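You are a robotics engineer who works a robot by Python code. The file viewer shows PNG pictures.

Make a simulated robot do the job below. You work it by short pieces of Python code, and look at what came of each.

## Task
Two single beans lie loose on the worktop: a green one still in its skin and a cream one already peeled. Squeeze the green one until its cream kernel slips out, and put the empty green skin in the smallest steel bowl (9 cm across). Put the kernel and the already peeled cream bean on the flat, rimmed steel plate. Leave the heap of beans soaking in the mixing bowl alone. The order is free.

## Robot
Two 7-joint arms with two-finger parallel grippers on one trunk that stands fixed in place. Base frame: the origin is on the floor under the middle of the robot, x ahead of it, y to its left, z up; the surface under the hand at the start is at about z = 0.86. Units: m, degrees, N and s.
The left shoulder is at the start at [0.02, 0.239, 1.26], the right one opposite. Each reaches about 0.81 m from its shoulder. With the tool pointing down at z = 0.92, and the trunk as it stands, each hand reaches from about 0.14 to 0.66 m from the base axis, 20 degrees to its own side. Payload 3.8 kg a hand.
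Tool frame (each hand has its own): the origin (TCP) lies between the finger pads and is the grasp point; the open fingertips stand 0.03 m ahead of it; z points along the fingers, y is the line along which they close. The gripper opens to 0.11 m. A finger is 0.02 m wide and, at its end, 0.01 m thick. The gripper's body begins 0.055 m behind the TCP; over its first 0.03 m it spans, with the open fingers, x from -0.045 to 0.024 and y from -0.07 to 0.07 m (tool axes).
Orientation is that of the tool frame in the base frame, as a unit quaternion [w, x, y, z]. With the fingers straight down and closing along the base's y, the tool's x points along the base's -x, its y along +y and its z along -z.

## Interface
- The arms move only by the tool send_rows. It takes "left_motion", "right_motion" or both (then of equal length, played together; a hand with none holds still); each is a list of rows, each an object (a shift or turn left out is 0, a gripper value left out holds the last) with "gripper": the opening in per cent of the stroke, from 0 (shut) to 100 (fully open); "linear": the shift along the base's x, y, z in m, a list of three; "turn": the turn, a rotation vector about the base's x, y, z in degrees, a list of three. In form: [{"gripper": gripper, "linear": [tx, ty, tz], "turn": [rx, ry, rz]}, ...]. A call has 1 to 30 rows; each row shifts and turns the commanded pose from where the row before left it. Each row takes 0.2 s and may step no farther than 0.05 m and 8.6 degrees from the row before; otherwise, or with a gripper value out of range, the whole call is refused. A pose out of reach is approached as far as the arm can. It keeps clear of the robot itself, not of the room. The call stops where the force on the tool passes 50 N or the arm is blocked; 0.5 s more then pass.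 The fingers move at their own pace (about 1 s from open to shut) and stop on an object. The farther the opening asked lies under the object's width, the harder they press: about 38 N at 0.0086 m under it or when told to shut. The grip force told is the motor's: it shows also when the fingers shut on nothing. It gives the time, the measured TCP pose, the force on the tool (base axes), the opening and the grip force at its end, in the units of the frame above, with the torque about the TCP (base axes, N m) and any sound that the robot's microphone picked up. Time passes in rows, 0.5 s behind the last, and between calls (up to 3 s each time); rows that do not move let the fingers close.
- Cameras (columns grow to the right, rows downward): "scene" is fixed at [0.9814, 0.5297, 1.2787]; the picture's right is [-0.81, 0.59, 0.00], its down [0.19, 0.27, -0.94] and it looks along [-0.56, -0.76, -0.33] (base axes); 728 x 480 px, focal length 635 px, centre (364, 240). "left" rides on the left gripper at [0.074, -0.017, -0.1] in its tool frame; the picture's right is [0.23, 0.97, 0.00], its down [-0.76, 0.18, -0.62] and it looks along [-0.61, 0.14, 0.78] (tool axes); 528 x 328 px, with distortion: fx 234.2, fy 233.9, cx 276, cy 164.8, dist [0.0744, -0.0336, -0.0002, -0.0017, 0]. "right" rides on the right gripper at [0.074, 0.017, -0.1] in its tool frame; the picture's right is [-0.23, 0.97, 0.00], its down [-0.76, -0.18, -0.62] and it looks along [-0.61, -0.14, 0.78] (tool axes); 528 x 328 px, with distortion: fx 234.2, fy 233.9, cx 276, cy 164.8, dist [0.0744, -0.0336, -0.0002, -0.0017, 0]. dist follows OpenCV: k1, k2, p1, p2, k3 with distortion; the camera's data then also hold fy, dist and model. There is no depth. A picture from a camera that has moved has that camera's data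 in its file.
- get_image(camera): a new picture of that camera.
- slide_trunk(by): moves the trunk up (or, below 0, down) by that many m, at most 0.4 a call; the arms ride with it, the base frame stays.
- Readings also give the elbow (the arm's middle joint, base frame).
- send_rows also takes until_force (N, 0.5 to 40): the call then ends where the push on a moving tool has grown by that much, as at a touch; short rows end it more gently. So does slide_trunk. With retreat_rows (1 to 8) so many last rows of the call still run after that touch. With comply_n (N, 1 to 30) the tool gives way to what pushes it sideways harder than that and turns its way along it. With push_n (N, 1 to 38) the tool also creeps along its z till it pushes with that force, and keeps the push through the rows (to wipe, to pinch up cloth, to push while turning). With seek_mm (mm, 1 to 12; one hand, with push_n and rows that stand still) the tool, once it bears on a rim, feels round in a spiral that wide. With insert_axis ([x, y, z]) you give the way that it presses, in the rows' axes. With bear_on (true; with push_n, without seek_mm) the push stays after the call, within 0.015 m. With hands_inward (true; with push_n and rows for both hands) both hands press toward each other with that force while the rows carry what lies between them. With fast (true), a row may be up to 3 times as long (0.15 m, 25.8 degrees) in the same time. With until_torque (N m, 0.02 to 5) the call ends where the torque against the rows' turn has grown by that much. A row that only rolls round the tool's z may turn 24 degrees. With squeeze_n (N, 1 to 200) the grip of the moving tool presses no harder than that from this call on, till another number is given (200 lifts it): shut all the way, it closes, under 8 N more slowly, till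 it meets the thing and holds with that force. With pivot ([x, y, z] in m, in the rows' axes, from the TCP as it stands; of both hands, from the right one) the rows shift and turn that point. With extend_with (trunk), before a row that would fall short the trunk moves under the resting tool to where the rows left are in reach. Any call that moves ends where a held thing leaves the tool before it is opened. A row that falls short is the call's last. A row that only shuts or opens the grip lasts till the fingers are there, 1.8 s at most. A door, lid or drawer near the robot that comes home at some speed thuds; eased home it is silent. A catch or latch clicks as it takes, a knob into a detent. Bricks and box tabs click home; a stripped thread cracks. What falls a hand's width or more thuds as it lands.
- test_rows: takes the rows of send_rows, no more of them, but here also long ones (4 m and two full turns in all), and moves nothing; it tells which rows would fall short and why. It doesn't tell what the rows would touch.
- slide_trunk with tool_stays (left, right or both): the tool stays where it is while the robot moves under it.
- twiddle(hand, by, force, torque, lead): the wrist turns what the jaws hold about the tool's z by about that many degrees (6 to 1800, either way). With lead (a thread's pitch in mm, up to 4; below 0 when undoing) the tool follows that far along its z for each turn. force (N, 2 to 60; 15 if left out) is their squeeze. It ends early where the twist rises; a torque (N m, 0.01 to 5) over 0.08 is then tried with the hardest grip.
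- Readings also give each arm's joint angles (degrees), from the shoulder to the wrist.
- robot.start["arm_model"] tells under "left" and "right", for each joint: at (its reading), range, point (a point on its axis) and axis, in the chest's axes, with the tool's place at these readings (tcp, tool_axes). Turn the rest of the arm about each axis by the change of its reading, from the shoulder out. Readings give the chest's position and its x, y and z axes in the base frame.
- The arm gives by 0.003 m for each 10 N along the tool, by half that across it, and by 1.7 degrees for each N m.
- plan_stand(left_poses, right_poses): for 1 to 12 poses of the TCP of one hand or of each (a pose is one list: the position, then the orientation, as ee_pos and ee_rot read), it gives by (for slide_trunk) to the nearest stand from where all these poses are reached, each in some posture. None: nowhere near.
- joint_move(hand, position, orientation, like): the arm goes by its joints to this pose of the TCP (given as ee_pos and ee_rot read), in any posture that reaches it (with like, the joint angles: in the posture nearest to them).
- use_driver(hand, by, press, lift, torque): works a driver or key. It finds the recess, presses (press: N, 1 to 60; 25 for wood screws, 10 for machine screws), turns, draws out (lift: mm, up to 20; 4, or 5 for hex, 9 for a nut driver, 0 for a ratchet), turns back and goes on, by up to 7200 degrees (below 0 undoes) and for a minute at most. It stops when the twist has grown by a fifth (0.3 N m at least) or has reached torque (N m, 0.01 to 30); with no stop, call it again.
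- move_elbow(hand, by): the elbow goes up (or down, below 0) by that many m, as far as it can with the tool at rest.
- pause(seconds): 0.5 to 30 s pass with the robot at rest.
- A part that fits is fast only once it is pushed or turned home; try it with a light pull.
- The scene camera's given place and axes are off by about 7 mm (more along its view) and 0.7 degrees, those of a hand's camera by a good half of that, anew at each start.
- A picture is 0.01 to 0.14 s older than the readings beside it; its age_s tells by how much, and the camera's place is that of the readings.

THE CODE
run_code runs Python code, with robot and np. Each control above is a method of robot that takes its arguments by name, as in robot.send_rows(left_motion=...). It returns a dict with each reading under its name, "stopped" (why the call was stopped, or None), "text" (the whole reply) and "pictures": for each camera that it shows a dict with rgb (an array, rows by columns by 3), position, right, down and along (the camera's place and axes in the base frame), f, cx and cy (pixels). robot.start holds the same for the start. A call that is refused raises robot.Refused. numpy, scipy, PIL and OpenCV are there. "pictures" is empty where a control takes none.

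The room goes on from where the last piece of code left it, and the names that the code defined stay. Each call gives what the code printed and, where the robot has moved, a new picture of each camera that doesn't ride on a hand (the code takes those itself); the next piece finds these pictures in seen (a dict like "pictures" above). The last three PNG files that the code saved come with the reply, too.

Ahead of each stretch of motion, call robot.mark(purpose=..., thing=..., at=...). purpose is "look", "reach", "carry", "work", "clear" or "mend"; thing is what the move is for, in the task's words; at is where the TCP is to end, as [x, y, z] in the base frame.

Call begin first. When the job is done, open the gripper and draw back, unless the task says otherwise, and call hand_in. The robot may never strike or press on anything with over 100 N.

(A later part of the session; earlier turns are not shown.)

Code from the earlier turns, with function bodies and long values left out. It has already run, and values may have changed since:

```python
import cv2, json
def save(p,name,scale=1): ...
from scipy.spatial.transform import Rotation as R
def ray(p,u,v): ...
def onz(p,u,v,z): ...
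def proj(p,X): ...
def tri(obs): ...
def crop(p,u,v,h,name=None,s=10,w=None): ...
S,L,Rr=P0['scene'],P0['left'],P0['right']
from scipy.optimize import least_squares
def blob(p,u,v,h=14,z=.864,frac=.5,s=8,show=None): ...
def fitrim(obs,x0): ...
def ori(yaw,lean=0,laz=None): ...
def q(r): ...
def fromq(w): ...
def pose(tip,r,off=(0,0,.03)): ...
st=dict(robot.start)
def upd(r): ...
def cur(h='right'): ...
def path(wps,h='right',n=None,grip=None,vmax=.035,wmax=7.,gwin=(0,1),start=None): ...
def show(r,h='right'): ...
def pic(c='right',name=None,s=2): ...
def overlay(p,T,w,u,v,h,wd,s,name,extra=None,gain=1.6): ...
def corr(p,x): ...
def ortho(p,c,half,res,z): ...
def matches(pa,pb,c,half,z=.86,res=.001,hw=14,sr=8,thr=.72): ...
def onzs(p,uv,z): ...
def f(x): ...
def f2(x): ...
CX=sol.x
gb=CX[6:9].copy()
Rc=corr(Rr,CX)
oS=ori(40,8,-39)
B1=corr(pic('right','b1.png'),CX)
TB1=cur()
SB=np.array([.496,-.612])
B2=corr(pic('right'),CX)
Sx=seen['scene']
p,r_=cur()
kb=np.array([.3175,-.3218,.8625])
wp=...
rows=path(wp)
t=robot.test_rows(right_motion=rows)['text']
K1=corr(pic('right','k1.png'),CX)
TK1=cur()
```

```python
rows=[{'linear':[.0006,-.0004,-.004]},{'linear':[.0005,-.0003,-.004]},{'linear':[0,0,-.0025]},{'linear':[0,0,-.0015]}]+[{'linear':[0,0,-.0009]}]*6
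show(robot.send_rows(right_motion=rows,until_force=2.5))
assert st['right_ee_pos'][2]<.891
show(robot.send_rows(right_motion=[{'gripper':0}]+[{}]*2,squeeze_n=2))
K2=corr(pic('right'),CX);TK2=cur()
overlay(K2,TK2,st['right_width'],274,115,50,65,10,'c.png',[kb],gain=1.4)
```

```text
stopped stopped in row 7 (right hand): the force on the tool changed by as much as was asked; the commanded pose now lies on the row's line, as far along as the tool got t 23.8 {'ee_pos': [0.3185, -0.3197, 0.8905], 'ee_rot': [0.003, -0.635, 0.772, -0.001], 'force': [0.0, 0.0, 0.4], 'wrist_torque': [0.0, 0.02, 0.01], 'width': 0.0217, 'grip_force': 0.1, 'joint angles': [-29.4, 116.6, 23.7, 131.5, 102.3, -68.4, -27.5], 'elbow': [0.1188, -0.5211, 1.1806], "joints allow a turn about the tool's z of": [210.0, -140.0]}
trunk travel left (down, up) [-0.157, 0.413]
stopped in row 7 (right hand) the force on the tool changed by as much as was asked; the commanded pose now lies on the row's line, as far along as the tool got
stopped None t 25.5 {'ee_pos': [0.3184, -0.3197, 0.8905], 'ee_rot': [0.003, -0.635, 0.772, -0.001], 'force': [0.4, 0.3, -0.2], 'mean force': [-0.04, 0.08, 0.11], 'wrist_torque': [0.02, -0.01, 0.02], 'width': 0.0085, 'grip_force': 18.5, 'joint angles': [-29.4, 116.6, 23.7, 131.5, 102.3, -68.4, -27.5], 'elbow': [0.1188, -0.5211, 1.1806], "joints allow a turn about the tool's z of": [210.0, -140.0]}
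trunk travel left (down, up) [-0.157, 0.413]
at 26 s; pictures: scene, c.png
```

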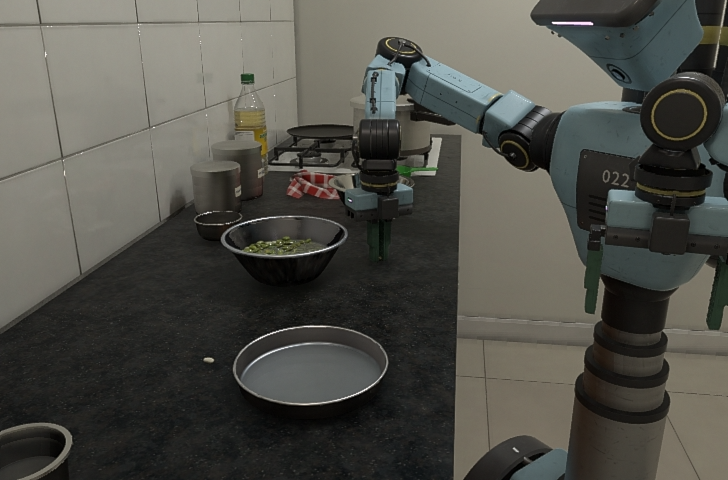

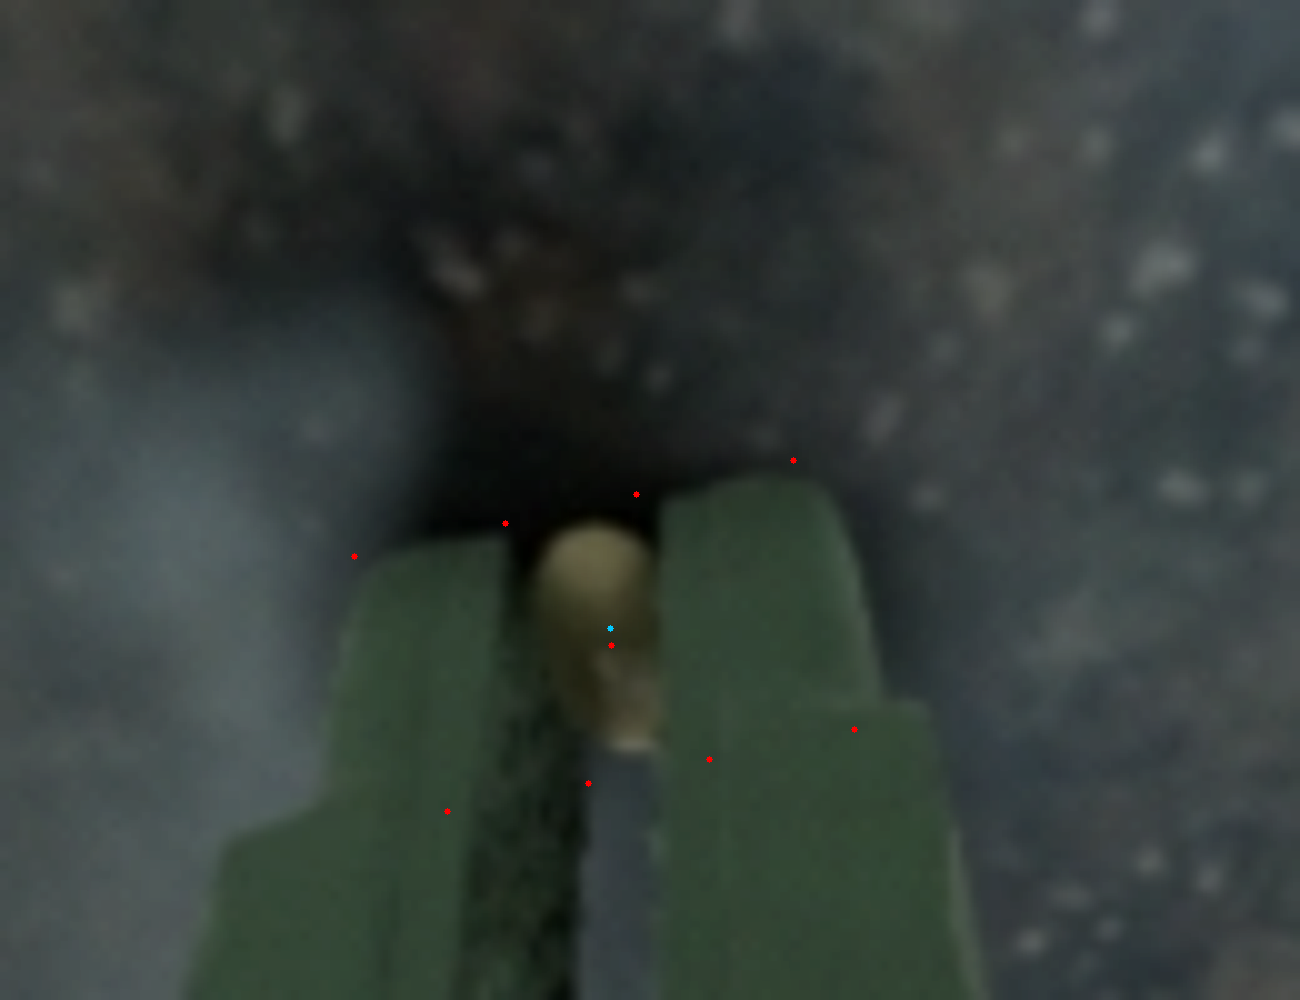

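```python
p,r_=cur()
oP=ori(17,15); PL=np.array([.618,-.045])
wp=[([p[0],p[1]+.003,.925],ori(78)),([.36,-.235,.98],ori(62)),([.53,-.09,.98],ori(28,10,17)),(np.array(pose([*PL,.895],oP)[:3]),oP)]
rows=path(wp);t=robot.test_rows(right_motion=rows+[{'linear':[0,0,-.03]}])['text'];print(len(rows),t)
assert t.startswith('every')
robot.mark(purpose='carry',thing='cream kernel to the steel plate',at=pose([*PL,.866],oP)[:3])
show(robot.send_rows(right_motion=rows))
Q1=corr(pic('right','q1.png'),CX);TQ1=cur()
overlay(Q1,TQ1,st['right_width'],264,130,130,264,2,'c.png',[np.array([.6333+.092*np.cos(a),-.0501+.092*np.sin(a),.891]) for a in np.arange(0,6.28,.3)]+[np.array([.721,-.163,.863])],gain=1.)
```

```text
18 right hand would fall short: row 11, 12, 13, 14, 15, 16, 17, 19 (row 11: joint 1, 2 at its end (1 is at the shoulder); short by 0.018 m and 3.0 degrees; another posture of the arm reaches the last pose; with extend_with the robot looks for a place from which the rows are in reach)
Traceback (most recent call last):
  File "code19", line 6, in <module>
    assert t.startswith('every')
           ~~~~~~~~~~~~^^^^^^^^^
AssertionError
at 26 s; pictures: scene
```

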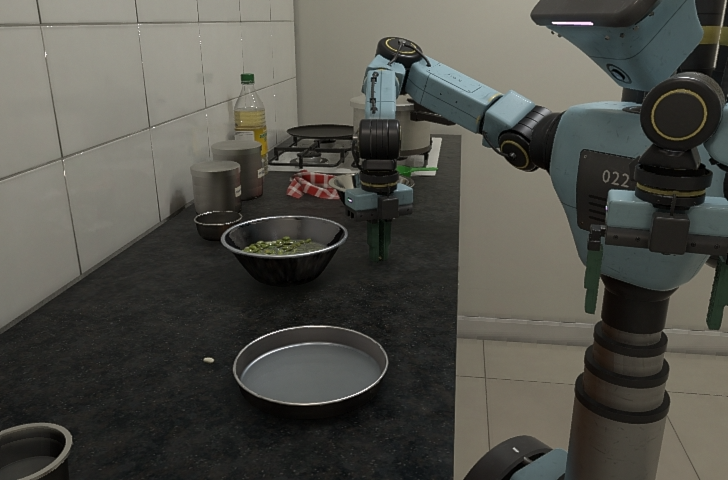

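```python
AM=robot.start['arm_model']['right']; CH=np.array(st['chest position'])
def fk(j):
    Rm=R.identity();t=np.zeros(3);pts=[]
    for k in range(7):
        pt=np.array(AM['point'][k]);ax=np.array(AM['axis'][k]);pts.append(Rm.apply(pt)+t+CH)
        d=R.from_rotvec(ax/np.linalg.norm(ax)*np.radians(j[k]-AM['at'][k]))
        t=t+Rm.apply(pt-d.apply(pt));Rm=Rm*d
    return Rm.apply(AM['tcp'])+t+CH,Rm*R.from_matrix(np.array(AM['tool_axes']).T),np.array(pts)
J=np.array(st['right_joint angles']);print(fk(J)[0],q(fk(J)[1]),fk(J)[2][3])
rg=np.array(AM['range'])
def ik(pos,rot,j0,w=1e-5):
    def f(j):
        a,b,_=fk(j);return np.r_[a-pos,.2*(b*rot.inv()).as_rotvec(),w*(j-j0)]
    s=least_squares(f,np.clip(j0,rg[:,0]+1,rg[:,1]-1),bounds=(rg[:,0],rg[:,1]));return s.x,np.linalg.norm(s.fun[:6])
def sweep(ja,jb):
    for u in np.linspace(0,1,11):
        a,b,pts=fk(ja+(jb-ja)*u);z=b.apply([0,0,1]);x=b.apply([-1,0,0]);print(round(u,1),'tip',a+.03*z,'tilt %.0f yaw %.0f'%(np.degrees(np.arccos(-z[2])),np.degrees(np.arctan2(x[1],x[0]))),'elbow',pts[3])
ja,e=ik(np.array([.32,-.29,1.0]),ori(75),J);print(ja,e)
tgt=np.array(pose([*PL,.93],oP)[:3])
for like in([100,5,-95,45,85,-75,-20],[110,5,-110,45,85,-75,-20],[90,5,-70,45,75,-75,-20]):
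    jb,e=ik(tgt,oP,np.array(like,float));print(jb,e);sweep(ja,jb)
```

```text
[ 0.3188 -0.3209  0.8904] [0.004226850412093266, -0.6348027622326106, 0.7726623304505104, -0.0007140729848829388] [ 0.1197 -0.5219  1.1817]
[-20.2129 123.6445  33.9915 126.8761 121.0415 -78.939  -25.4042] 8.666471883576727e-07
[ 99.9906   8.3719 -92.9496  54.8189  91.5336 -81.427   29.8203] 2.8942483695145625e-06
0.0 tip [ 0.32 -0.29  0.97] tilt 0 yaw 75 elbow [ 0.1095 -0.4982  1.2321]
0.1 tip [ 0.3497 -0.3516  0.9793] tilt 11 yaw 55 elbow [ 0.066  -0.5336  1.1861]
0.2 tip [ 0.3709 -0.3992  0.9647] tilt 21 yaw 37 elbow [ 0.045  -0.5551  1.1254]
0.3 tip [ 0.3954 -0.4187  0.9305] tilt 30 yaw 21 elbow [ 0.0504 -0.5613  1.061 ]
0.4 tip [ 0.4294 -0.4029  0.8895] tilt 37 yaw 10 elbow [ 0.0815 -0.5519  1.0044]
0.5 tip [ 0.4704 -0.3539  0.8558] tilt 41 yaw 5 elbow [ 0.1324 -0.5276  0.9658]
0.6 tip [ 0.5107 -0.2821  0.8381] tilt 42 yaw 5 elbow [ 0.1937 -0.4898  0.9518]
0.7 tip [ 0.5437 -0.2027  0.8374] tilt 38 yaw 9 elbow [ 0.2543 -0.4409  0.9644]
0.8 tip [ 0.5691 -0.1311  0.8511] tilt 30 yaw 13 elbow [ 0.3034 -0.3837  1.0008]
0.9 tip [ 0.5922 -0.0778  0.8797] tilt 19 yaw 16 elbow [ 0.333  -0.3213  1.054 ]
1.0 tip [ 0.618 -0.045  0.93 ] tilt 15 yaw 17 elbow [ 0.3386 -0.2567  1.1146]
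[ 104.6887    7.7153 -103.1365   54.8212  100.9787  -76.3871   29.2591] 2.7239569245323696e-06
0.0 tip [ 0.32 -0.29  0.97] tilt 0 yaw 75 elbow [ 0.1095 -0.4982  1.2321]
0.1 tip [ 0.3478 -0.3498  0.9771] tilt 11 yaw 54 elbow [ 0.0651 -0.5339  1.1856]
0.2 tip [ 0.3686 -0.3935  0.9604] tilt 22 yaw 36 elbow [ 0.0442 -0.5554  1.1241]
0.3 tip [ 0.3939 -0.4071  0.9251] tilt 32 yaw 20 elbow [ 0.0511 -0.5612  1.0591]
0.4 tip [ 0.4287 -0.3846  0.885 ] tilt 40 yaw 9 elbow [ 0.0844 -0.5511  1.0031]
0.5 tip [ 0.4691 -0.3295  0.8536] tilt 45 yaw 5 elbow [ 0.1376 -0.5258  0.9668]
0.6 tip [ 0.5067 -0.2541  0.8379] tilt 45 yaw 6 elbow [ 0.2004 -0.4871  0.9566]
0.7 tip [ 0.5361 -0.1753  0.8374] tilt 41 yaw 10 elbow [ 0.2608 -0.4375  0.974 ]
0.8 tip [ 0.5598 -0.1092  0.8494] tilt 32 yaw 14 elbow [ 0.308  -0.3799  1.0152]
0.9 tip [ 0.5855 -0.0657  0.8766] tilt 19 yaw 16 elbow [ 0.3338 -0.3176  1.0724]
1.0 tip [ 0.618 -0.045  0.93 ] tilt 15 yaw 17 elbow [ 0.3344 -0.2537  1.1355]
[ 90.5019   7.153  -72.3325  54.8152  72.6718 -91.5622  28.411 ] 2.7849192385805707e-06
0.0 tip [ 0.32 -0.29  0.97] tilt 0 yaw 75 elbow [ 0.1095 -0.4982  1.2321]
0.1 tip [ 0.3535 -0.355   0.9835] tilt 10 yaw 56 elbow [ 0.0677 -0.5335  1.1856]
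0.2 tip [ 0.3758 -0.4098  0.973 ] tilt 19 yaw 39 elbow [ 0.0467 -0.555   1.1252]
0.3 tip [ 0.399  -0.4398  0.9408] tilt 26 yaw 24 elbow [ 0.0502 -0.5613  1.0606]
0.4 tip [ 0.4311 -0.4362  0.8984] tilt 32 yaw 12 elbow [ 0.078  -0.5522  1.0021]
0.5 tip [ 0.4722 -0.3981  0.8602] tilt 35 yaw 5 elbow [ 0.1252 -0.5281  0.9591]
0.6 tip [ 0.5162 -0.3328  0.8376] tilt 36 yaw 4 elbow [ 0.184  -0.4903  0.9385]
0.7 tip [ 0.5548 -0.2527  0.8347] tilt 34 yaw 7 elbow [ 0.2443 -0.4409  0.9428]
0.8 tip [ 0.5837 -0.1716  0.8503] tilt 27 yaw 11 elbow [ 0.296  -0.3825  0.9705]
0.9 tip [ 0.6037 -0.1006  0.8819] tilt 18 yaw 14 elbow [ 0.3308 -0.3182  1.0163]
1.0 tip [ 0.618 -0.045  0.93 ] tilt 15 yaw 17 elbow [ 0.3433 -0.2511  1.0719]
at 26 s; pictures: none, as the robot has not moved
```

```python
for z in [.91,.925,.94]: print('bowl2',z,onz(S,329,183,z),onz(S,414,183,z),onz(Rc,66,12,z))
print('base',onz(S,372,214,.859))
ja,e=ik(np.array([.30,-.31,1.03]),ori(70),J);print(ja,e)
for tip,o in [([.36,-.2,1.0],ori(50)),([.42,-.17,1.02],ori(45,5,17))]:
  for j1 in (80,105,125):
    jb,e=ik(np.array(pose(tip,o)[:3]),o,np.array([j1,45,-j1+10,110,100,-80,0.]));print(jb,e);sweep(ja,jb)
```

```text
bowl2 0.91 [ 0.1788 -0.7084  0.91  ] [ 0.0155 -0.589   0.91  ] [ 0.2253 -0.627   0.91  ]
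bowl2 0.925 [ 0.2115 -0.6581  0.925 ] [ 0.0548 -0.5435  0.925 ] [ 0.2262 -0.6158  0.925 ]
bowl2 0.94 [ 0.2441 -0.6077  0.94  ] [ 0.0941 -0.4979  0.94  ] [ 0.2271 -0.6047  0.94  ]
base [ 0.1477 -0.579   0.859 ]
[-11.836  119.352   32.1653 127.0282 123.5804 -86.2713 -22.7104] 9.243202777732121e-07
[ 100.6999   47.5478  -72.309   116.3462  108.7032 -109.1949   23.1379] 1.343846951521784e-06
0.0 tip [ 0.3  -0.31  1.  ] tilt 0 yaw 70 elbow [ 0.0798 -0.5123  1.223 ]
0.1 tip [ 0.2962 -0.3414  1.0014] tilt 5 yaw 59 elbow [ 0.0488 -0.5334  1.1915]
0.2 tip [ 0.2933 -0.3592  0.9948] tilt 10 yaw 51 elbow [ 0.0321 -0.5489  1.1528]
0.3 tip [ 0.2948 -0.3629  0.9837] tilt 15 yaw 44 elbow [ 0.031  -0.5583  1.1121]
0.4 tip [ 0.3016 -0.3536  0.9725] tilt 19 yaw 41 elbow [ 0.0452 -0.5614  1.0748]
0.5 tip [ 0.3124 -0.3335  0.9647] tilt 22 yaw 39 elbow [ 0.0727 -0.5581  1.046 ]
0.6 tip [ 0.3248 -0.3061  0.9622] tilt 23 yaw 40 elbow [ 0.1097 -0.5486  1.0297]
0.7 tip [ 0.3365 -0.2751  0.9655] tilt 22 yaw 43 elbow [ 0.1513 -0.5332  1.0284]
0.8 tip [ 0.3461 -0.2448  0.9734] tilt 17 yaw 46 elbow [ 0.1924 -0.5125  1.0429]
0.9 tip [ 0.3536 -0.2188  0.985 ] tilt 10 yaw 49 elbow [ 0.2276 -0.4871  1.072 ]
1.0 tip [ 0.36 -0.2   1.  ] tilt 0 yaw 50 elbow [ 0.2526 -0.4578  1.1131]
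[118.2786  48.9906 -93.753  116.3462 114.5136 -97.4636  18.3722] 9.208566132582048e-07
0.0 tip [ 0.3  -0.31  1.  ] tilt 0 yaw 70 elbow [ 0.0798 -0.5123  1.223 ]
0.1 tip [ 0.2964 -0.3408  1.001 ] tilt 6 yaw 59 elbow [ 0.0452 -0.5335  1.1921]
0.2 tip [ 0.2947 -0.356   0.9938] tilt 12 yaw 50 elbow [ 0.0268 -0.549   1.1529]
0.3 tip [ 0.2982 -0.3551  0.9827] tilt 18 yaw 44 elbow [ 0.0264 -0.5585  1.112 ]
0.4 tip [ 0.307  -0.3398  0.9726] tilt 24 yaw 41 elbow [ 0.0431 -0.5615  1.0763]
0.5 tip [ 0.3189 -0.3136  0.967 ] tilt 27 yaw 40 elbow [ 0.0735 -0.5582  1.0518]
0.6 tip [ 0.3306 -0.2813  0.9669] tilt 28 yaw 42 elbow [ 0.1125 -0.5487  1.0428]
0.7 tip [ 0.34   -0.2487  0.9712] tilt 26 yaw 46 elbow [ 0.1536 -0.5338  1.0515]
0.8 tip [ 0.3468 -0.2212  0.9782] tilt 20 yaw 49 elbow [ 0.1901 -0.5139  1.0776]
0.9 tip [ 0.3528 -0.2038  0.9873] tilt 11 yaw 51 elbow [ 0.216  -0.49    1.1183]
1.0 tip [ 0.36 -0.2   1.  ] tilt 0 yaw 50 elbow [ 0.2268 -0.4629  1.1691]
[ 132.4447   46.8881 -111.1167  116.3465  119.9738  -88.2089   13.6082] 6.960090506330734e-07
0.0 tip [ 0.3  -0.31  1.  ] tilt 0 yaw 70 elbow [ 0.0798 -0.5123  1.223 ]
0.1 tip [ 0.2965 -0.3399  1.0002] tilt 7 yaw 59 elbow [ 0.0423 -0.5343  1.1909]
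0.2 tip [ 0.2958 -0.3515  0.9919] tilt 15 yaw 50 elbow [ 0.0236 -0.5501  1.1494]
0.3 tip [ 0.3013 -0.3449  0.9807] tilt 22 yaw 44 elbow [ 0.0254 -0.5593  1.1069]
0.4 tip [ 0.3119 -0.3225  0.9721] tilt 28 yaw 42 elbow [ 0.0462 -0.5614  1.0719]
0.5 tip [ 0.3241 -0.2895  0.969 ] tilt 32 yaw 42 elbow [ 0.0811 -0.5568  1.0515]
0.6 tip [ 0.334  -0.2524  0.971 ] tilt 32 yaw 45 elbow [ 0.1229 -0.5458  1.0501]
0.7 tip [ 0.3403 -0.2186  0.9756] tilt 29 yaw 49 elbow [ 0.1632 -0.5292  1.069 ]
0.8 tip [ 0.3447 -0.1952  0.9807] tilt 22 yaw 53 elbow [ 0.1942 -0.5079  1.1061]
0.9 tip [ 0.3505 -0.1879  0.9873] tilt 12 yaw 53 elbow [ 0.2094 -0.483   1.1569]
1.0 tip [ 0.36 -0.2   1.  ] tilt 0 yaw 50 elbow [ 0.2046 -0.4554  1.2145]
[ 102.6244   39.747   -73.6793  104.6009  102.3466 -107.5439   22.9426] 1.3772163673722868e-06
0.0 tip [ 0.3  -0.31  1.  ] tilt 0 yaw 70 elbow [ 0.0798 -0.5123  1.223 ]
0.1 tip [ 0.3029 -0.3454  1.0035] tilt 6 yaw 58 elbow [ 0.0484 -0.5352  1.1875]
0.2 tip [ 0.3063 -0.367   0.9972] tilt 12 yaw 49 elbow [ 0.0331 -0.5512  1.1444]
0.3 tip [ 0.3144 -0.3731  0.9853] tilt 18 yaw 41 elbow [ 0.0355 -0.5599  1.0999]
0.4 tip [ 0.3285 -0.3636  0.9729] tilt 23 yaw 37 elbow [ 0.0549 -0.5608  1.0603]
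0.5 tip [ 0.3472 -0.3405  0.9648] tilt 26 yaw 35 elbow [ 0.0884 -0.5541  1.0314]
0.6 tip [ 0.3673 -0.3075  0.9636] tilt 27 yaw 36 elbow [ 0.1313 -0.54    1.0175]
0.7 tip [ 0.3856 -0.2691  0.9698] tilt 25 yaw 38 elbow [ 0.1777 -0.519   1.021 ]
0.8 tip [ 0.4003 -0.2304  0.982 ] tilt 20 yaw 42 elbow [ 0.2212 -0.492   1.0419]
0.9 tip [ 0.4113 -0.1961  0.9988] tilt 12 yaw 44 elbow [ 0.2561 -0.4597  1.0783]
1.0 tip [ 0.42 -0.17  1.02] tilt 5 yaw 45 elbow [ 0.2778 -0.4233  1.1263]
[117.9986  41.0493 -93.7156 104.6017 110.5303 -95.4193  19.2998] 9.390555267289897e-07
0.0 tip [ 0.3  -0.31  1.  ] tilt 0 yaw 70 elbow [ 0.0798 -0.5123  1.223 ]
0.1 tip [ 0.3028 -0.3438  1.0027] tilt 7 yaw 58 elbow [ 0.0453 -0.5353  1.188 ]
0.2 tip [ 0.3072 -0.3618  0.9958] tilt 14 yaw 48 elbow [ 0.029  -0.5514  1.1446]
0.3 tip [ 0.3172 -0.3622  0.9841] tilt 22 yaw 41 elbow [ 0.0325 -0.56    1.1002]
0.4 tip [ 0.3333 -0.346   0.9735] tilt 27 yaw 37 elbow [ 0.0546 -0.5609  1.0626]
0.5 tip [ 0.3527 -0.3162  0.9683] tilt 31 yaw 36 elbow [ 0.0911 -0.5541  1.0384]
0.6 tip [ 0.3715 -0.2781  0.9698] tilt 32 yaw 37 elbow [ 0.1357 -0.5401  1.0322]
0.7 tip [ 0.3867 -0.238   0.977 ] tilt 29 yaw 41 elbow [ 0.181  -0.5195  1.0458]
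0.8 tip [ 0.3983 -0.2029  0.9877] tilt 22 yaw 44 elbow [ 0.2195 -0.4933  1.078 ]
0.9 tip [ 0.4085 -0.1788  1.0012] tilt 13 yaw 46 elbow [ 0.2449 -0.4626  1.1251]
1.0 tip [ 0.42 -0.17  1.02] tilt 5 yaw 45 elbow [ 0.2527 -0.4284  1.1816]
[ 130.134    39.126  -109.6162  104.6026  117.6372  -86.1269   15.1522] 7.628905026151687e-07
0.0 tip [ 0.3  -0.31  1.  ] tilt 0 yaw 70 elbow [ 0.0798 -0.5123  1.223 ]
0.1 tip [ 0.3025 -0.3421  1.0016] tilt 8 yaw 57 elbow [ 0.043  -0.536   1.1868]
0.2 tip [ 0.3079 -0.356   0.9937] tilt 17 yaw 48 elbow [ 0.0266 -0.5523  1.1414]
0.3 tip [ 0.3198 -0.3503  0.9822] tilt 25 yaw 41 elbow [ 0.0326 -0.5605  1.0958]
0.4 tip [ 0.3374 -0.3268  0.9734] tilt 32 yaw 37 elbow [ 0.0586 -0.5604  1.0594]
0.5 tip [ 0.3566 -0.2898  0.971 ] tilt 36 yaw 37 elbow [ 0.0992 -0.5522  1.0397]
0.6 tip [ 0.373  -0.2466  0.9748] tilt 36 yaw 39 elbow [ 0.146  -0.5366  1.041 ]
0.7 tip [ 0.3848 -0.2054  0.982 ] tilt 32 yaw 44 elbow [ 0.1901 -0.5144  1.0643]
0.8 tip [ 0.3939 -0.1747  0.9902] tilt 25 yaw 47 elbow [ 0.2229 -0.4869  1.1068]
0.9 tip [ 0.4047 -0.1615  1.0007] tilt 14 yaw 48 elbow [ 0.2378 -0.4553  1.1629]
1.0 tip [ 0.42 -0.17  1.02] tilt 5 yaw 45 elbow [ 0.231  -0.4208  1.225 ]
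at 26 s; pictures: none, as the robot has not moved
```

```python
p,r_=cur()
rows=path([([p[0]-.001,p[1],.92],ori(79)),([.30,-.31,1.03],ori(70))])
t=robot.test_rows(right_motion=rows)['text'];assert t.startswith('every'),t
robot.mark(purpose='carry',thing='cream kernel to the steel plate',at=pose([*PL,.866],oP)[:3])
show(robot.send_rows(right_motion=rows))
assert st['stopped'] is None and st['right_width']>.006
ps=pose([.36,-.2,1.0],ori(50)); like=[118.3,49,-93.8,116.3,114.5,-97.5,18.4]
ja=np.array(st['right_joint angles'])
tips=np.array([fk(ja+(np.array(like)-ja)*u)[0] for u in np.linspace(0,1,21)]); assert tips[:,2].min()>.985,tips
show(robot.joint_move(hand='right',position=ps[:3],orientation=ps[3:],like=like))
M1=corr(pic('right','m1.png'),CX)
wp=[([.53,-.09,.99],ori(28,10,17)),(np.array(pose([*PL,.895],oP)[:3]),oP)]
rows=path(wp);print(len(rows),robot.test_rows(right_motion=rows+[{'linear':[0,0,-.03]}])['text'])
```

```text
stopped None t 27.2 {'ee_pos': [0.2988, -0.3115, 1.0288], 'ee_rot': [0.0, -0.575, 0.818, 0.0], 'force': [-0.7, 0.3, -1.1], 'wrist_torque': [0.01, 0.01, -0.01], 'width': 0.0085, 'grip_force': 18.6, 'joint angles': [-10.6, 119.6, 30.5, 127.2, 123.7, -85.7, -23.5], 'elbow': [0.0742, -0.5135, 1.2244], "joints allow a turn about the tool's z of": [210.0, -150.0]}
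trunk travel left (down, up) [-0.157, 0.413]
Traceback (most recent call last):
  File "code22", line 11, in <module>
    show(robot.joint_move(hand='right',position=ps[:3],orientation=ps[3:],like=like))
         ~~~~~~~~~~~~~~~~^^^^^^^^^^^^^^^^^^^^^^^^^^^^^^^^^^^^^^^^^^^^^^^^^^^^^^^^^^^
Refused: it found no way there; nothing moved
at 27 s; pictures: scene
```

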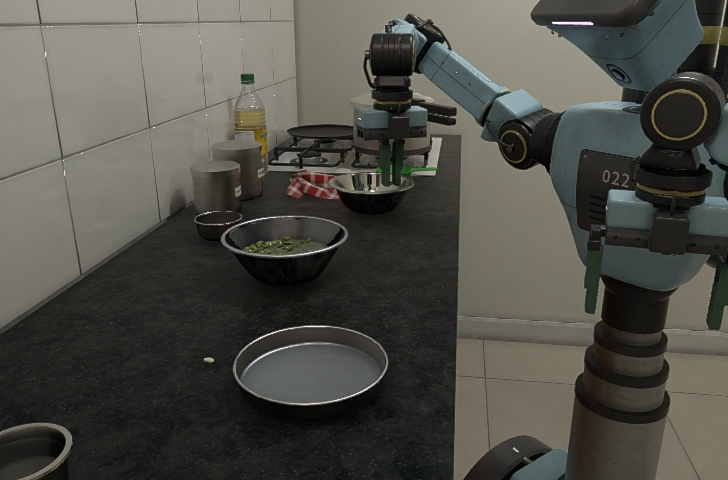

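```python
ja=np.array(st['right_joint angles'])
def stats(jb):
    F=[fk(ja+(jb-ja)*u) for u in np.linspace(0,1,21)]
    tilt=max(np.degrees(np.arccos(-b.apply([0,0,1])[2])) for a,b,c in F)
    return round(tilt),round(min(a[2] for a,b,c in F),3),round(min(c[3][2] for a,b,c in F),3),round(min(np.linalg.norm(a[:2]-[.486,-.358]) for a,b,c in F),3)
cands=[]
for tip in ([.30,-.31,1.0],[.32,-.27,1.03],[.36,-.24,1.05],[.36,-.2,1.0],[.42,-.2,1.06],[.30,-.34,1.04]):
    for j1 in (40,70,100):
        o=ori(55);ps=pose(tip,o)
        jb,e=ik(np.array(ps[:3]),o,np.array([j1,60,-j1+15,120,115,-85,0.]));cands.append((ps,jb));print(len(cands)-1,tip,jb.round(0),round(e,4),stats(jb))
```

```text
0 [0.3, -0.31, 1.0] [  94.   70.  -60.  127.  113. -115.    8.] 0.0 (13, np.float64(1.007), np.float64(1.059), np.float64(0.192))
1 [0.3, -0.31, 1.0] [  94.   70.  -61.  127.  113. -115.    8.] 0.0 (13, np.float64(1.007), np.float64(1.059), np.float64(0.192))
2 [0.3, -0.31, 1.0] [ 112.   72.  -81.  127.  114. -109.    5.] 0.0 (15, np.float64(1.004), np.float64(1.068), np.float64(0.192))
3 [0.32, -0.27, 1.03] [ 103.   60.  -67.  121.  115. -115.   13.] 0.0 (18, np.float64(1.015), np.float64(1.051), np.float64(0.184))
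4 [0.32, -0.27, 1.03] [ 103.   60.  -67.  121.  115. -115.   13.] 0.0 (18, np.float64(1.015), np.float64(1.051), np.float64(0.184))
5 [0.32, -0.27, 1.03] [ 116.   62.  -82.  121.  117. -109.   10.] 0.0 (21, np.float64(1.014), np.float64(1.06), np.float64(0.185))
6 [0.36, -0.24, 1.05] [ 107.   51.  -71.  111.  113. -115.   12.] 0.0 (23, np.float64(1.015), np.float64(1.041), np.float64(0.155))
7 [0.36, -0.24, 1.05] [ 107.   51.  -71.  111.  113. -115.   12.] 0.0 (23, np.float64(1.015), np.float64(1.041), np.float64(0.155))
8 [0.36, -0.24, 1.05] [ 117.   53.  -84.  111.  116. -109.    9.] 0.0 (25, np.float64(1.014), np.float64(1.05), np.float64(0.158))
9 [0.36, -0.2, 1.0] [  93.   45.  -63.  116.  106. -115.   20.] 0.0 (22, np.float64(0.987), np.float64(1.017), np.float64(0.163))
10 [0.36, -0.2, 1.0] [  94.   46.  -64.  116.  107. -114.   20.] 0.0 (22, np.float64(0.988), np.float64(1.019), np.float64(0.163))
11 [0.36, -0.2, 1.0] [ 113.   49.  -87.  116.  113. -101.   15.] 0.0 (26, np.float64(0.992), np.float64(1.04), np.float64(0.166))
12 [0.42, -0.2, 1.06] [ 107.   40.  -74.   96.  108. -115.    7.] 0.0 (28, np.float64(1.005), np.float64(1.024), np.float64(0.113))
13 [0.42, -0.2, 1.06] [ 107.   40.  -74.   96.  108. -115.    7.] 0.0 (28, np.float64(1.005), np.float64(1.024), np.float64(0.113))
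14 [0.42, -0.2, 1.06] [ 117.   41.  -87.   96.  113. -107.    4.] 0.0 (31, np.float64(1.005), np.float64(1.033), np.float64(0.119))
15 [0.3, -0.34, 1.04] [ 119.   73.  -82.  121.  117. -115.   -1.] 0.0 (16, np.float64(1.026), np.float64(1.073), np.float64(0.187))
16 [0.3, -0.34, 1.04] [ 119.   73.  -82.  121.  117. -115.   -1.] 0.0 (16, np.float64(1.026), np.float64(1.073), np.float64(0.187))
17 [0.3, -0.34, 1.04] [ 119.   73.  -82.  121.  117. -115.   -1.] 0.0 (16, np.float64(1.026), np.float64(1.073), np.float64(0.187))
at 27 s; pictures: none, as the robot has not moved
```

```python
done=False
for k in (11,8,5,2):
    ps,jb=cands[k]
    try:
        show(robot.joint_move(hand='right',position=ps[:3],orientation=ps[3:],like=[float(v) for v in jb]));done=True;print('took',k);break
    except robot.Refused as ex: print(k,ex)
M1=corr(pic('right','m1.png'),CX)
wp=[([.53,-.09,.99],ori(28,10,17)),(np.array(pose([*PL,.895],oP)[:3]),oP)]
rows=path(wp);print(len(rows),robot.test_rows(right_motion=rows+[{'linear':[0,0,-.03]}])['text'])
```

```text
11 it found no way there; nothing moved
8 it found no way there; nothing moved
5 it found no way there; nothing moved
2 it found no way there; nothing moved
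17 right hand would fall short: row 10, 11, 12, 13, 14, 15, 16 (row 10: joint 1, 2 at its end (1 is at the shoulder); short by 0.028 m and 3.0 degrees; another posture of the arm reaches the last pose; with extend_with the robot looks for a place from which the rows are in reach)
at 27 s; pictures: scene, m1.png
```

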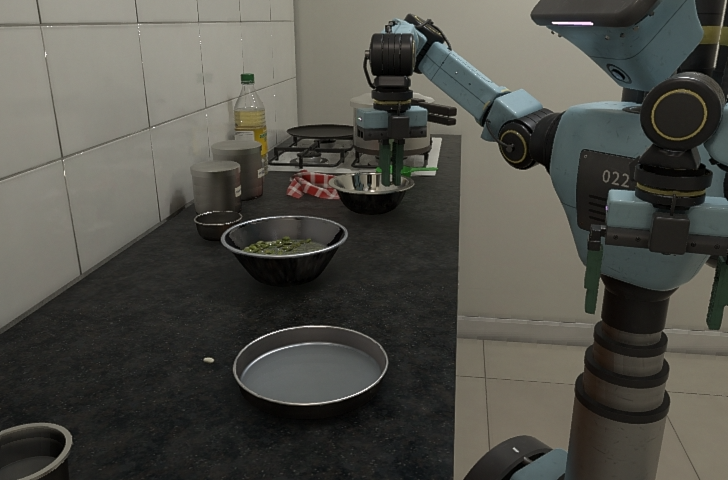

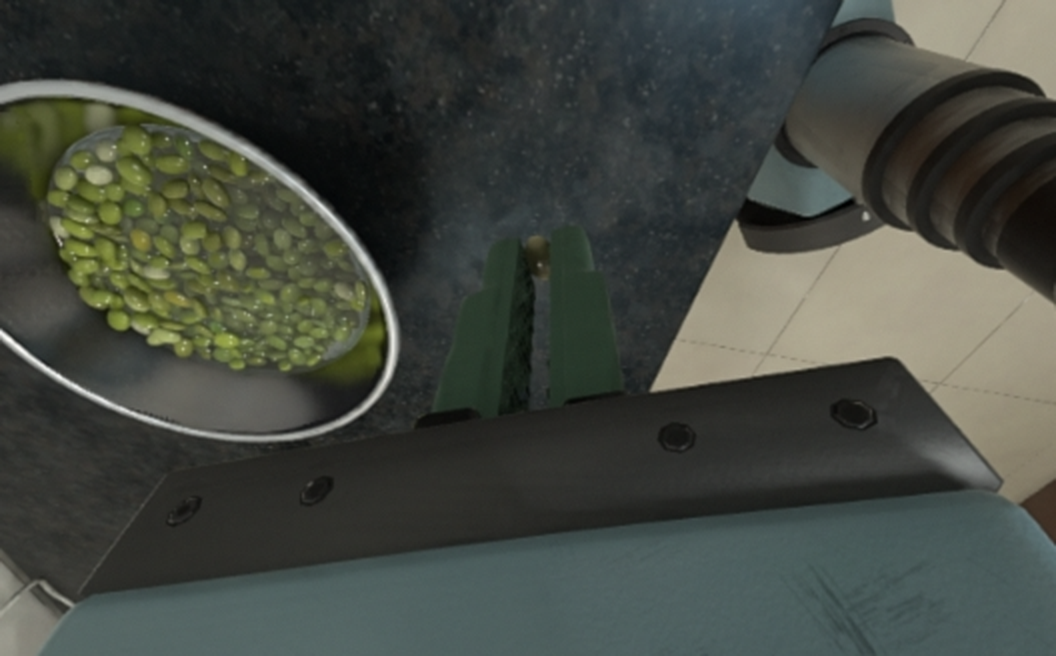

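```python
cands=[]
for tip,o in (([.42,-.2,1.03],ori(40,20,17)),([.42,-.2,1.03],ori(70,20,17)),([.45,-.17,1.06],ori(17,30,17)),([.38,-.25,1.0],ori(70,20,30)),([.36,-.25,.97],ori(70,10,30))):
    for j1 in (90,110,130):
        ps=pose(tip,o)
        jb,e=ik(np.array(ps[:3]),o,np.array([j1,55,-j1+15,120,115,-80,0.]));cands.append((ps,jb));print(len(cands)-1,tip,jb.round(0),round(e,4),stats(jb),robot.plan_stand(right_poses=[ps])['text'])
for via in ([.24,-.42,1.0],[.2,-.45,1.0],[.2,-.35,1.0],[.2,-.4,1.1],[.3,-.3,1.2]):
    wp=[(via,ori(55)),([.36,-.24,1.02],ori(45)),([.53,-.09,.99],ori(28,10,17)),(np.array(pose([*PL,.895],oP)[:3]),oP)]
    print(via,robot.test_rows(right_motion=path(wp))['text'])
```

```text
0 [0.42, -0.2, 1.03] [107.  52. -77. 117.  97. -96.  27.] 0.0 (25, np.float64(1.003), np.float64(1.041), np.float64(0.128)) by: 0.0
1 [0.42, -0.2, 1.03] [122.  53. -95. 117. 102. -86.  25.] 0.0 (29, np.float64(1.004), np.float64(1.051), np.float64(0.135)) by: 0.0
2 [0.42, -0.2, 1.03] [ 137.   50. -113.  117.  108.  -76.   23.] 0.0 (33, np.float64(1.004), np.float64(1.056), np.float64(0.142)) by: 0.0
3 [0.42, -0.2, 1.03] [107.  52. -76. 117.  97. -96.  -3.] 0.0 (25, np.float64(1.003), np.float64(1.041), np.float64(0.128)) by: 0.0
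4 [0.42, -0.2, 1.03] [121.  53. -93. 117. 102. -87.  -4.] 0.0 (29, np.float64(1.004), np.float64(1.051), np.float64(0.134)) by: 0.0
5 [0.42, -0.2, 1.03] [ 135.   51. -110.  117.  107.  -78.   -7.] 0.0 (33, np.float64(1.004), np.float64(1.055), np.float64(0.141)) by: 0.0
6 [0.45, -0.17, 1.06] [109.  48. -76. 116.  90. -91.  52.] 0.0 (30, np.float64(1.01), np.float64(1.038), np.float64(0.111)) by: 0.0
7 [0.45, -0.17, 1.06] [123.  49. -94. 116.  96. -81.  52.] 0.0 (33, np.float64(1.012), np.float64(1.049), np.float64(0.118)) by: 0.0
8 [0.45, -0.17, 1.06] [ 139.   47. -112.  116.  102.  -70.   50.] 0.0 (37, np.float64(1.012), np.float64(1.053), np.float64(0.129)) by: 0.0
9 [0.38, -0.25, 1.0] [100.  67. -71. 126. 100. -93.  -8.] 0.0 (22, np.float64(1.002), np.float64(1.057), np.float64(0.147)) by: 0.0
10 [0.38, -0.25, 1.0] [118.  68. -91. 126. 103. -86. -10.] 0.0 (25, np.float64(1.0), np.float64(1.065), np.float64(0.15)) by: 0.0
11 [0.38, -0.25, 1.0] [ 135.   66. -112.  126.  106.  -78.  -12.] 0.0 (28, np.float64(0.998), np.float64(1.068), np.float64(0.154)) by: 0.0
12 [0.36, -0.25, 0.97] [ 99.  64. -75. 126. 102. -98.  -6.] 0.0 (18, np.float64(0.982), np.float64(1.051), np.float64(0.162)) by: 0.0
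13 [0.36, -0.25, 0.97] [116.  64. -95. 126. 105. -90.  -7.] 0.0 (22, np.float64(0.982), np.float64(1.06), np.float64(0.165)) by: 0.0
14 [0.36, -0.25, 0.97] [ 133.   63. -114.  126.  109.  -82.  -10.] 0.0 (26, np.float64(0.981), np.float64(1.063), np.float64(0.168)) by: 0.0
[0.24, -0.42, 1.0] right hand would fall short: row 18, 19, 20, 21, 22, 23, 24, 26 (row 18: joint 1, 2 at its end (1 is at the shoulder); short by 0.027 m and 2.0 degrees; another posture of the arm reaches the last pose; with extend_with the robot looks for a place from which the rows are in reach)
[0.2, -0.45, 1.0] right hand would fall short: row 20, 21, 22, 23, 24, 25, 26, 27, 28 (row 20: joint 1, 2 at its end (1 is at the shoulder); short by 0.004 m and 0.0 degrees; another posture of the arm reaches the last pose; with extend_with the robot looks for a place from which the rows are in reach)
[0.2, -0.35, 1.0] right hand would fall short: row 17, 18, 19, 20, 21, 22, 23, 24 (row 17: joint 1, 2 at its end (1 is at the shoulder); short by 0.024 m and 2.0 degrees; another posture of the arm reaches the last pose; with extend_with the robot looks for a place from which the rows are in reach)
[0.2, -0.4, 1.1] right hand would fall short: row 19, 20, 21, 22, 23, 24, 25, 26, 28 (row 19: joint 1, 2 at its end (1 is at the shoulder); short by 0.004 m and 0.0 degrees; another posture of the arm reaches the last pose; with extend_with the robot looks for a place from which the rows are in reach)
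[0.3, -0.3, 1.2] right hand would fall short: row 19, 20, 21, 22, 23, 24, 25, 26 (row 19: joint 1, 2 at its end (1 is at the shoulder); short by 0.029 m and 2.0 degrees; another posture of the arm reaches the last pose; with extend_with the robot looks for a place from which the rows are in reach)
at 27 s; pictures: scene
```

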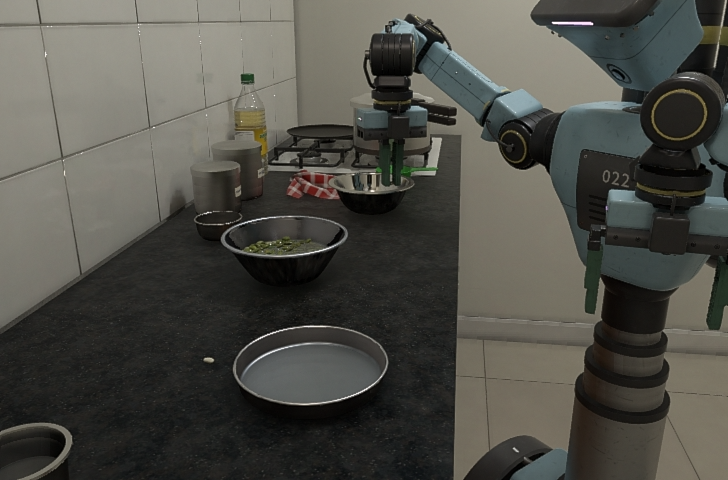

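```python
done=False
for k in (1,4,2,7,10,11,13):
    ps,jb=cands[k]
    try:
        show(robot.joint_move(hand='right',position=ps[:3],orientation=ps[3:],like=[float(v) for v in jb]));done=True;print('took',k);break
    except robot.Refused as ex: print(k,ex)
if done:
    M1=corr(pic('right','m1.png'),CX)
    wp=[([.53,-.09,.99],ori(28,15,17)),(np.array(pose([*PL,.895],oP)[:3]),oP)]
    rows=path(wp);print(len(rows),robot.test_rows(right_motion=rows+[{'linear':[0,0,-.03]}])['text'])
```

```text
1 it found no way there; nothing moved
4 it found no way there; nothing moved
2 it found no way there; nothing moved
7 it found no way there; nothing moved
10 it found no way there; nothing moved
11 it found no way there; nothing moved
13 it found no way there; nothing moved
at 27 s; pictures: scene
```

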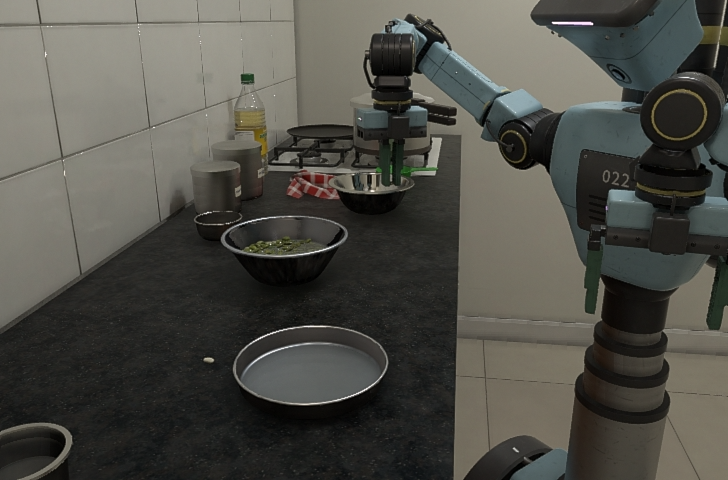

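```python
def ikfix(pos,rot,j0,j1):
    def f(j):
        a,b,_=fk(np.r_[j1,j]);return np.r_[a-pos,.2*(b*rot.inv()).as_rotvec()]
    s=least_squares(f,j0[1:]);return np.r_[j1,s.x],np.linalg.norm(s.fun)
def simrows(j,rows,start):
    p,r=start;out=[]
    for row in rows:
        p=p+row['linear'];r=R.from_rotvec(np.radians(row['turn']))*r
        for it in range(6):
            a,b,_=fk(j);e=np.r_[p-a,.2*(r*b.inv()).as_rotvec()]
            Jm=np.array([np.r_[(F:=fk(j+.01*np.eye(7)[k]))[0]-a,.2*(F[1]*b.inv()).as_rotvec()]/.01 for k in range(7)]).T
            j=j+np.linalg.pinv(Jm)@e
        out.append(j.copy())
    return np.array(out)
opts=[]
for pos,o in (([.29,-.33,1.0],ori(55,20,45)),([.28,-.34,1.0],ori(50,22,45)),([.26,-.36,1.0],ori(50,18,45)),([.27,-.35,.99],ori(50,25,45))):
    pos=np.array(pos);rw=path([(pos,o)]);jv=simrows(ja,rw,cur())[-1];print(pos,'arrive',jv.round(0),fk(jv)[2][3],robot.test_rows(right_motion=rw)['text'])
    j=jv
    for j1 in (30,60,90,110):
        j,e=ikfix(pos,o,j+[0,0,j[0]-j1,0,0,0,0],j1);print('   ',j.round(0),fk(j)[2][3],stats(j))
        if j1==90: opts.append((pos,o,j))
```

```text
[ 0.29 -0.33  1.  ] arrive [  8.  85.  22. 136. 108. -94.  -6.] [ 0.0494 -0.5611  1.0472] every row is in reach
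    [  30.   66.   11.  136.  103. -114.   -0.] [ 0.1083 -0.5357  0.9652] (20, np.float64(1.0), np.float64(0.965), np.float64(0.192))
    [ 60.  93. -34. 136. 110. -87.  -8.] [ 0.0303 -0.5618  1.0825] (20, np.float64(1.0), np.float64(1.083), np.float64(0.192))
    [ 90.  92. -63. 136. 110. -89.  -8.] [ 0.0348 -0.5621  1.0736] (20, np.float64(1.0), np.float64(1.074), np.float64(0.192))
    [110.  92. -82. 136. 109. -89.  -8.] [ 0.0366 -0.5621  1.0703] (20, np.float64(0.998), np.float64(1.069), np.float64(0.192))
[ 0.28 -0.34  1.  ] arrive [  10.   74.   27.  137.  106. -105.   -0.] [ 0.0596 -0.5529  0.9916] every row is in reach
    [  30.   54.   20.  137.  101. -127.    6.] [ 0.1346 -0.506   0.9173] (22, np.float64(1.0), np.float64(0.917), np.float64(0.192))
    [ 60. 101. -36. 137. 113. -80.  -9.] [-0.0062 -0.5588  1.1028] (22, np.float64(1.0), np.float64(1.103), np.float64(0.192))
    [ 90.  97. -63. 137. 111. -86.  -7.] [ 0.0075 -0.5622  1.0735] (22, np.float64(1.0), np.float64(1.074), np.float64(0.192))
    [110.  96. -82. 137. 110. -89.  -6.] [ 0.0134 -0.5626  1.0623] (22, np.float64(1.0), np.float64(1.062), np.float64(0.192))
[ 0.26 -0.36  1.  ] arrive [  13.   69.   30.  137.  107. -117.    0.] [ 0.0683 -0.5448  0.9654] every row is in reach
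    [  30.   52.   24.  137.  105. -135.    7.] [ 0.1375 -0.5011  0.9106] (18, np.float64(1.0), np.float64(0.911), np.float64(0.192))
    [ 60. 106. -37. 137. 116. -82. -13.] [-0.0309 -0.5536  1.1168] (18, np.float64(1.0), np.float64(1.117), np.float64(0.192))
    [ 90. 100. -62. 137. 113. -91.  -9.] [-0.011  -0.5609  1.0741] (18, np.float64(1.0), np.float64(1.074), np.float64(0.192))
    [110.  99. -80. 137. 112. -94.  -8.] [-0.0019 -0.562   1.0577] (18, np.float64(1.0), np.float64(1.058), np.float64(0.192))
[ 0.27 -0.35  0.99] arrive [   8.   64.   34.  139.  103. -112.   -2.] [ 0.0621 -0.5363  0.939 ] every row is in reach
    [  30.   42.   29.  139.   99. -139.    4.] [ 0.1571 -0.4661  0.8745] (25, np.float64(0.99), np.float64(0.875), np.float64(0.192))
    [ 60. 110. -42. 139. 116. -71. -17.] [-0.047  -0.5492  1.1241] (25, np.float64(0.99), np.float64(1.124), np.float64(0.192))
    [ 90. 103. -66. 139. 112. -81. -12.] [-0.028  -0.5589  1.0722] (25, np.float64(0.99), np.float64(1.072), np.float64(0.192))
    [110. 102. -83. 139. 110. -85. -10.] [-0.0176 -0.5604  1.0501] (25, np.float64(0.99), np.float64(1.05), np.float64(0.192))
at 27 s; pictures: scene
```

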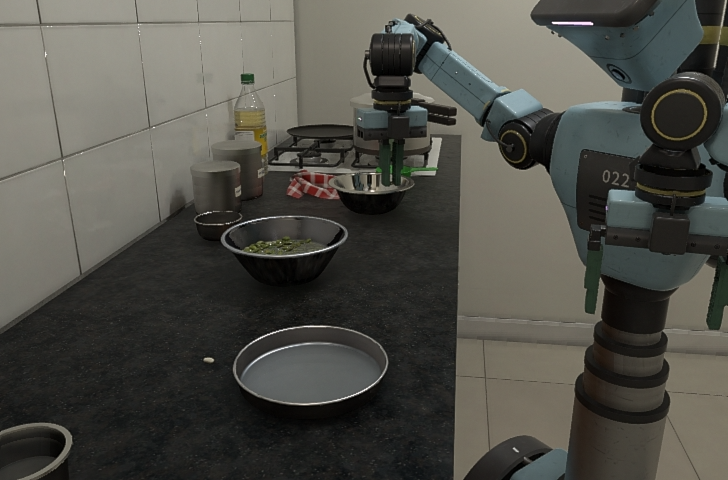

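```python
AP=np.array(AM['point']);AA=np.array(AM['axis']);AA/=np.linalg.norm(AA,axis=1)[:,None];AT=np.array(AM['at']);TA=R.from_matrix(np.array(AM['tool_axes']).T).as_matrix();TC=np.array(AM['tcp'])
def fkj(j):
    M=np.eye(3);t=np.zeros(3);P=np.zeros((7,3));A=np.zeros((7,3))
    for k in range(7):
        P[k]=M@AP[k]+t;A[k]=M@AA[k];d=cv2.Rodrigues(AA[k]*np.radians(j[k]-AT[k]))[0];t=t+M@(AP[k]-d@AP[k]);M=M@d
    p=M@TC+t
    return p+CH,M@TA,P+CH,np.vstack([np.cross(A,p-P).T,A.T])
def sim2(j,rows,W=np.ones(7),sub=2):
    j=np.array(j,float);p,r,_,_=fkj(j);out=[];el=[]
    for row in rows:
        for s in range(sub):
            p=p+np.array(row['linear'])/sub;r=cv2.Rodrigues(np.radians(row['turn'])/sub)[0]@r
            for it in range(2):
                a,b,P,Jm=fkj(j);e=np.r_[p-a,R.from_matrix(r@b.T).as_rotvec()]
                j=j+np.degrees(W*(Jm.T@np.linalg.solve((Jm*W)@Jm.T+1e-7*np.eye(6),e)))
        out.append(j.copy());el.append(P[3])
    return np.array(out),np.array(el)
def mk(j,wp):
    a,b,_,_=fkj(np.array(j,float));return path(wp,start=(a,R.from_matrix(b)))
D=[([-7.7,115.9,15.1,123.3,115,-81.3,36.5],[],[-27.8,121.1,30.3,130.5,110.4,-71.8,-26.2]),
([-28.0,120.9,30.7,130.5,110.3,-72.1,-26.2],[],[-34.2,122.6,28.8,131.4,105,-65.7,-23.5]),
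([-34.7,122.8,28.7,131.4,104.6,-65.2,-23.5],[([.3237,-.295,.93],ori(78)),([.335,-.40,.99],ori(65)),([.425,-.555,.99],ori(47,5,-39))],[-50.9,124.7,29.4,54.9,119.2,-74.8,-53.5]),
([-50.9,124.7,29.4,54.9,119.2,-74.8,-53.5],[],[-56.8,123.8,30,55.9,119.5,-68.9,-52.9]),
([-56.8,123.9,30,55.8,119.5,-68.9,-52.9],[([.49,-.607,.955],oS),([.425,-.555,.99],ori(50,5,-39)),([.33,-.39,.975],ori(72)),([kb[0],kb[1]-.003,.93],ori(79))],[-27.3,116.2,24.2,131.6,104.2,-70.5,-28.0]),
([-29.4,116.6,23.7,131.5,102.3,-68.4,-27.5],[([.3174,-.32,.92],ori(79))],[-10.6,119.6,30.5,127.2,123.7,-85.7,-23.5])]
DR=[(a,mk(a,w+[(fk(b)[0],fk(b)[1])]),np.array(b)) for a,w,b in D]
for a,rw,b in DR: print((sim2(a,rw)[0][-1]-b).round(1))
s=least_squares(lambda x:np.r_[np.concatenate([sim2(a,rw,np.exp(x),1)[0][-1]-b for a,rw,b in DR]),.5*x],np.zeros(7),diff_step=None,max_nfev=15)
WW=np.exp(s.x);print(WW);print(s.fun[:42].reshape(6,7).round(1))
```

```text
[-0.3 -0.3  0.4 -0.  -0.2 -0.3  0.1]
[-0.2 -0.2  0.3 -0.  -0.1 -0.2  0.1]
[-0.2 -0.2  0.6 -0.  -0.5 -0.2  0.1]
[ 0.1  0.1 -0.3  0.   0.3  0.1 -0.1]
[-0.2 -0.2  0.3 -0.  -0.1 -0.3  0.1]
[-0.5 -0.4  0.7 -0.  -0.2 -0.4  0.3]
[0.8741 1.86   1.0048 1.0006 0.8134 0.7486 1.0047]
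[[-0.  -0.   0.  -0.  -0.  -0.   0. ]
 [-0.2 -0.1  0.2 -0.  -0.1 -0.2  0.1]
 [-0.  -0.   0.1 -0.  -0.1 -0.   0. ]
 [ 0.   0.  -0.   0.   0.   0.  -0. ]
 [-0.1 -0.1  0.1 -0.  -0.  -0.1  0. ]
 [-0.  -0.   0.1 -0.  -0.  -0.   0. ]]
at 27 s; pictures: none, as the robot has not moved
```

```python
import itertools,time
def swivel(j,j1t):
    j=np.array(j,float);p,r,_,_=fkj(j);prev=None;tr=[]
    for it in range(120):
        a,b,P,Jm=fkj(j);n=np.linalg.svd(Jm)[2][-1]
        if prev is None:
            if fkj(j+.5*n)[2][3][2]>P[3][2]: n=-n
        elif n@prev<0: n=-n
        prev=n;j=j+3*n+np.degrees(np.linalg.pinv(Jm)@np.r_[p-a,R.from_matrix(r@b.T).as_rotvec()]);tr.append(np.r_[j,P[3]])
        if j[0]>=j1t or j[0]<-40: break
    return j,np.array(tr)
t0=time.time();res=[]
for x,y,z,lean,laz in itertools.product([.30,.27,.24],[-.33,-.37,-.41,-.45],[1.0,1.05,1.1],[0,15,30],[20]):
    o=ori(50,lean,laz);rw=path([(np.array([x,y,z]),o)]);js,el=sim2(ja,rw,sub=1);j=js[-1]
    if j[1]<96 or j[3]>141 or abs(j[5])>110: continue
    j2,tr=swivel(j,100)
    if j2[0]<99: continue
    res.append((np.linalg.norm(np.array([x,y,z])-cur()[0]),x,y,z,lean,laz,j.round(0),j2.round(0),tr[0,-1].round(3),tr[-1,-1].round(3)))
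for r in sorted(res,key=lambda r:r[0]): print(r)
print(time.time()-t0)
```

```text
0.4793272018432617
at 27 s; pictures: none, as the robot has not moved
```

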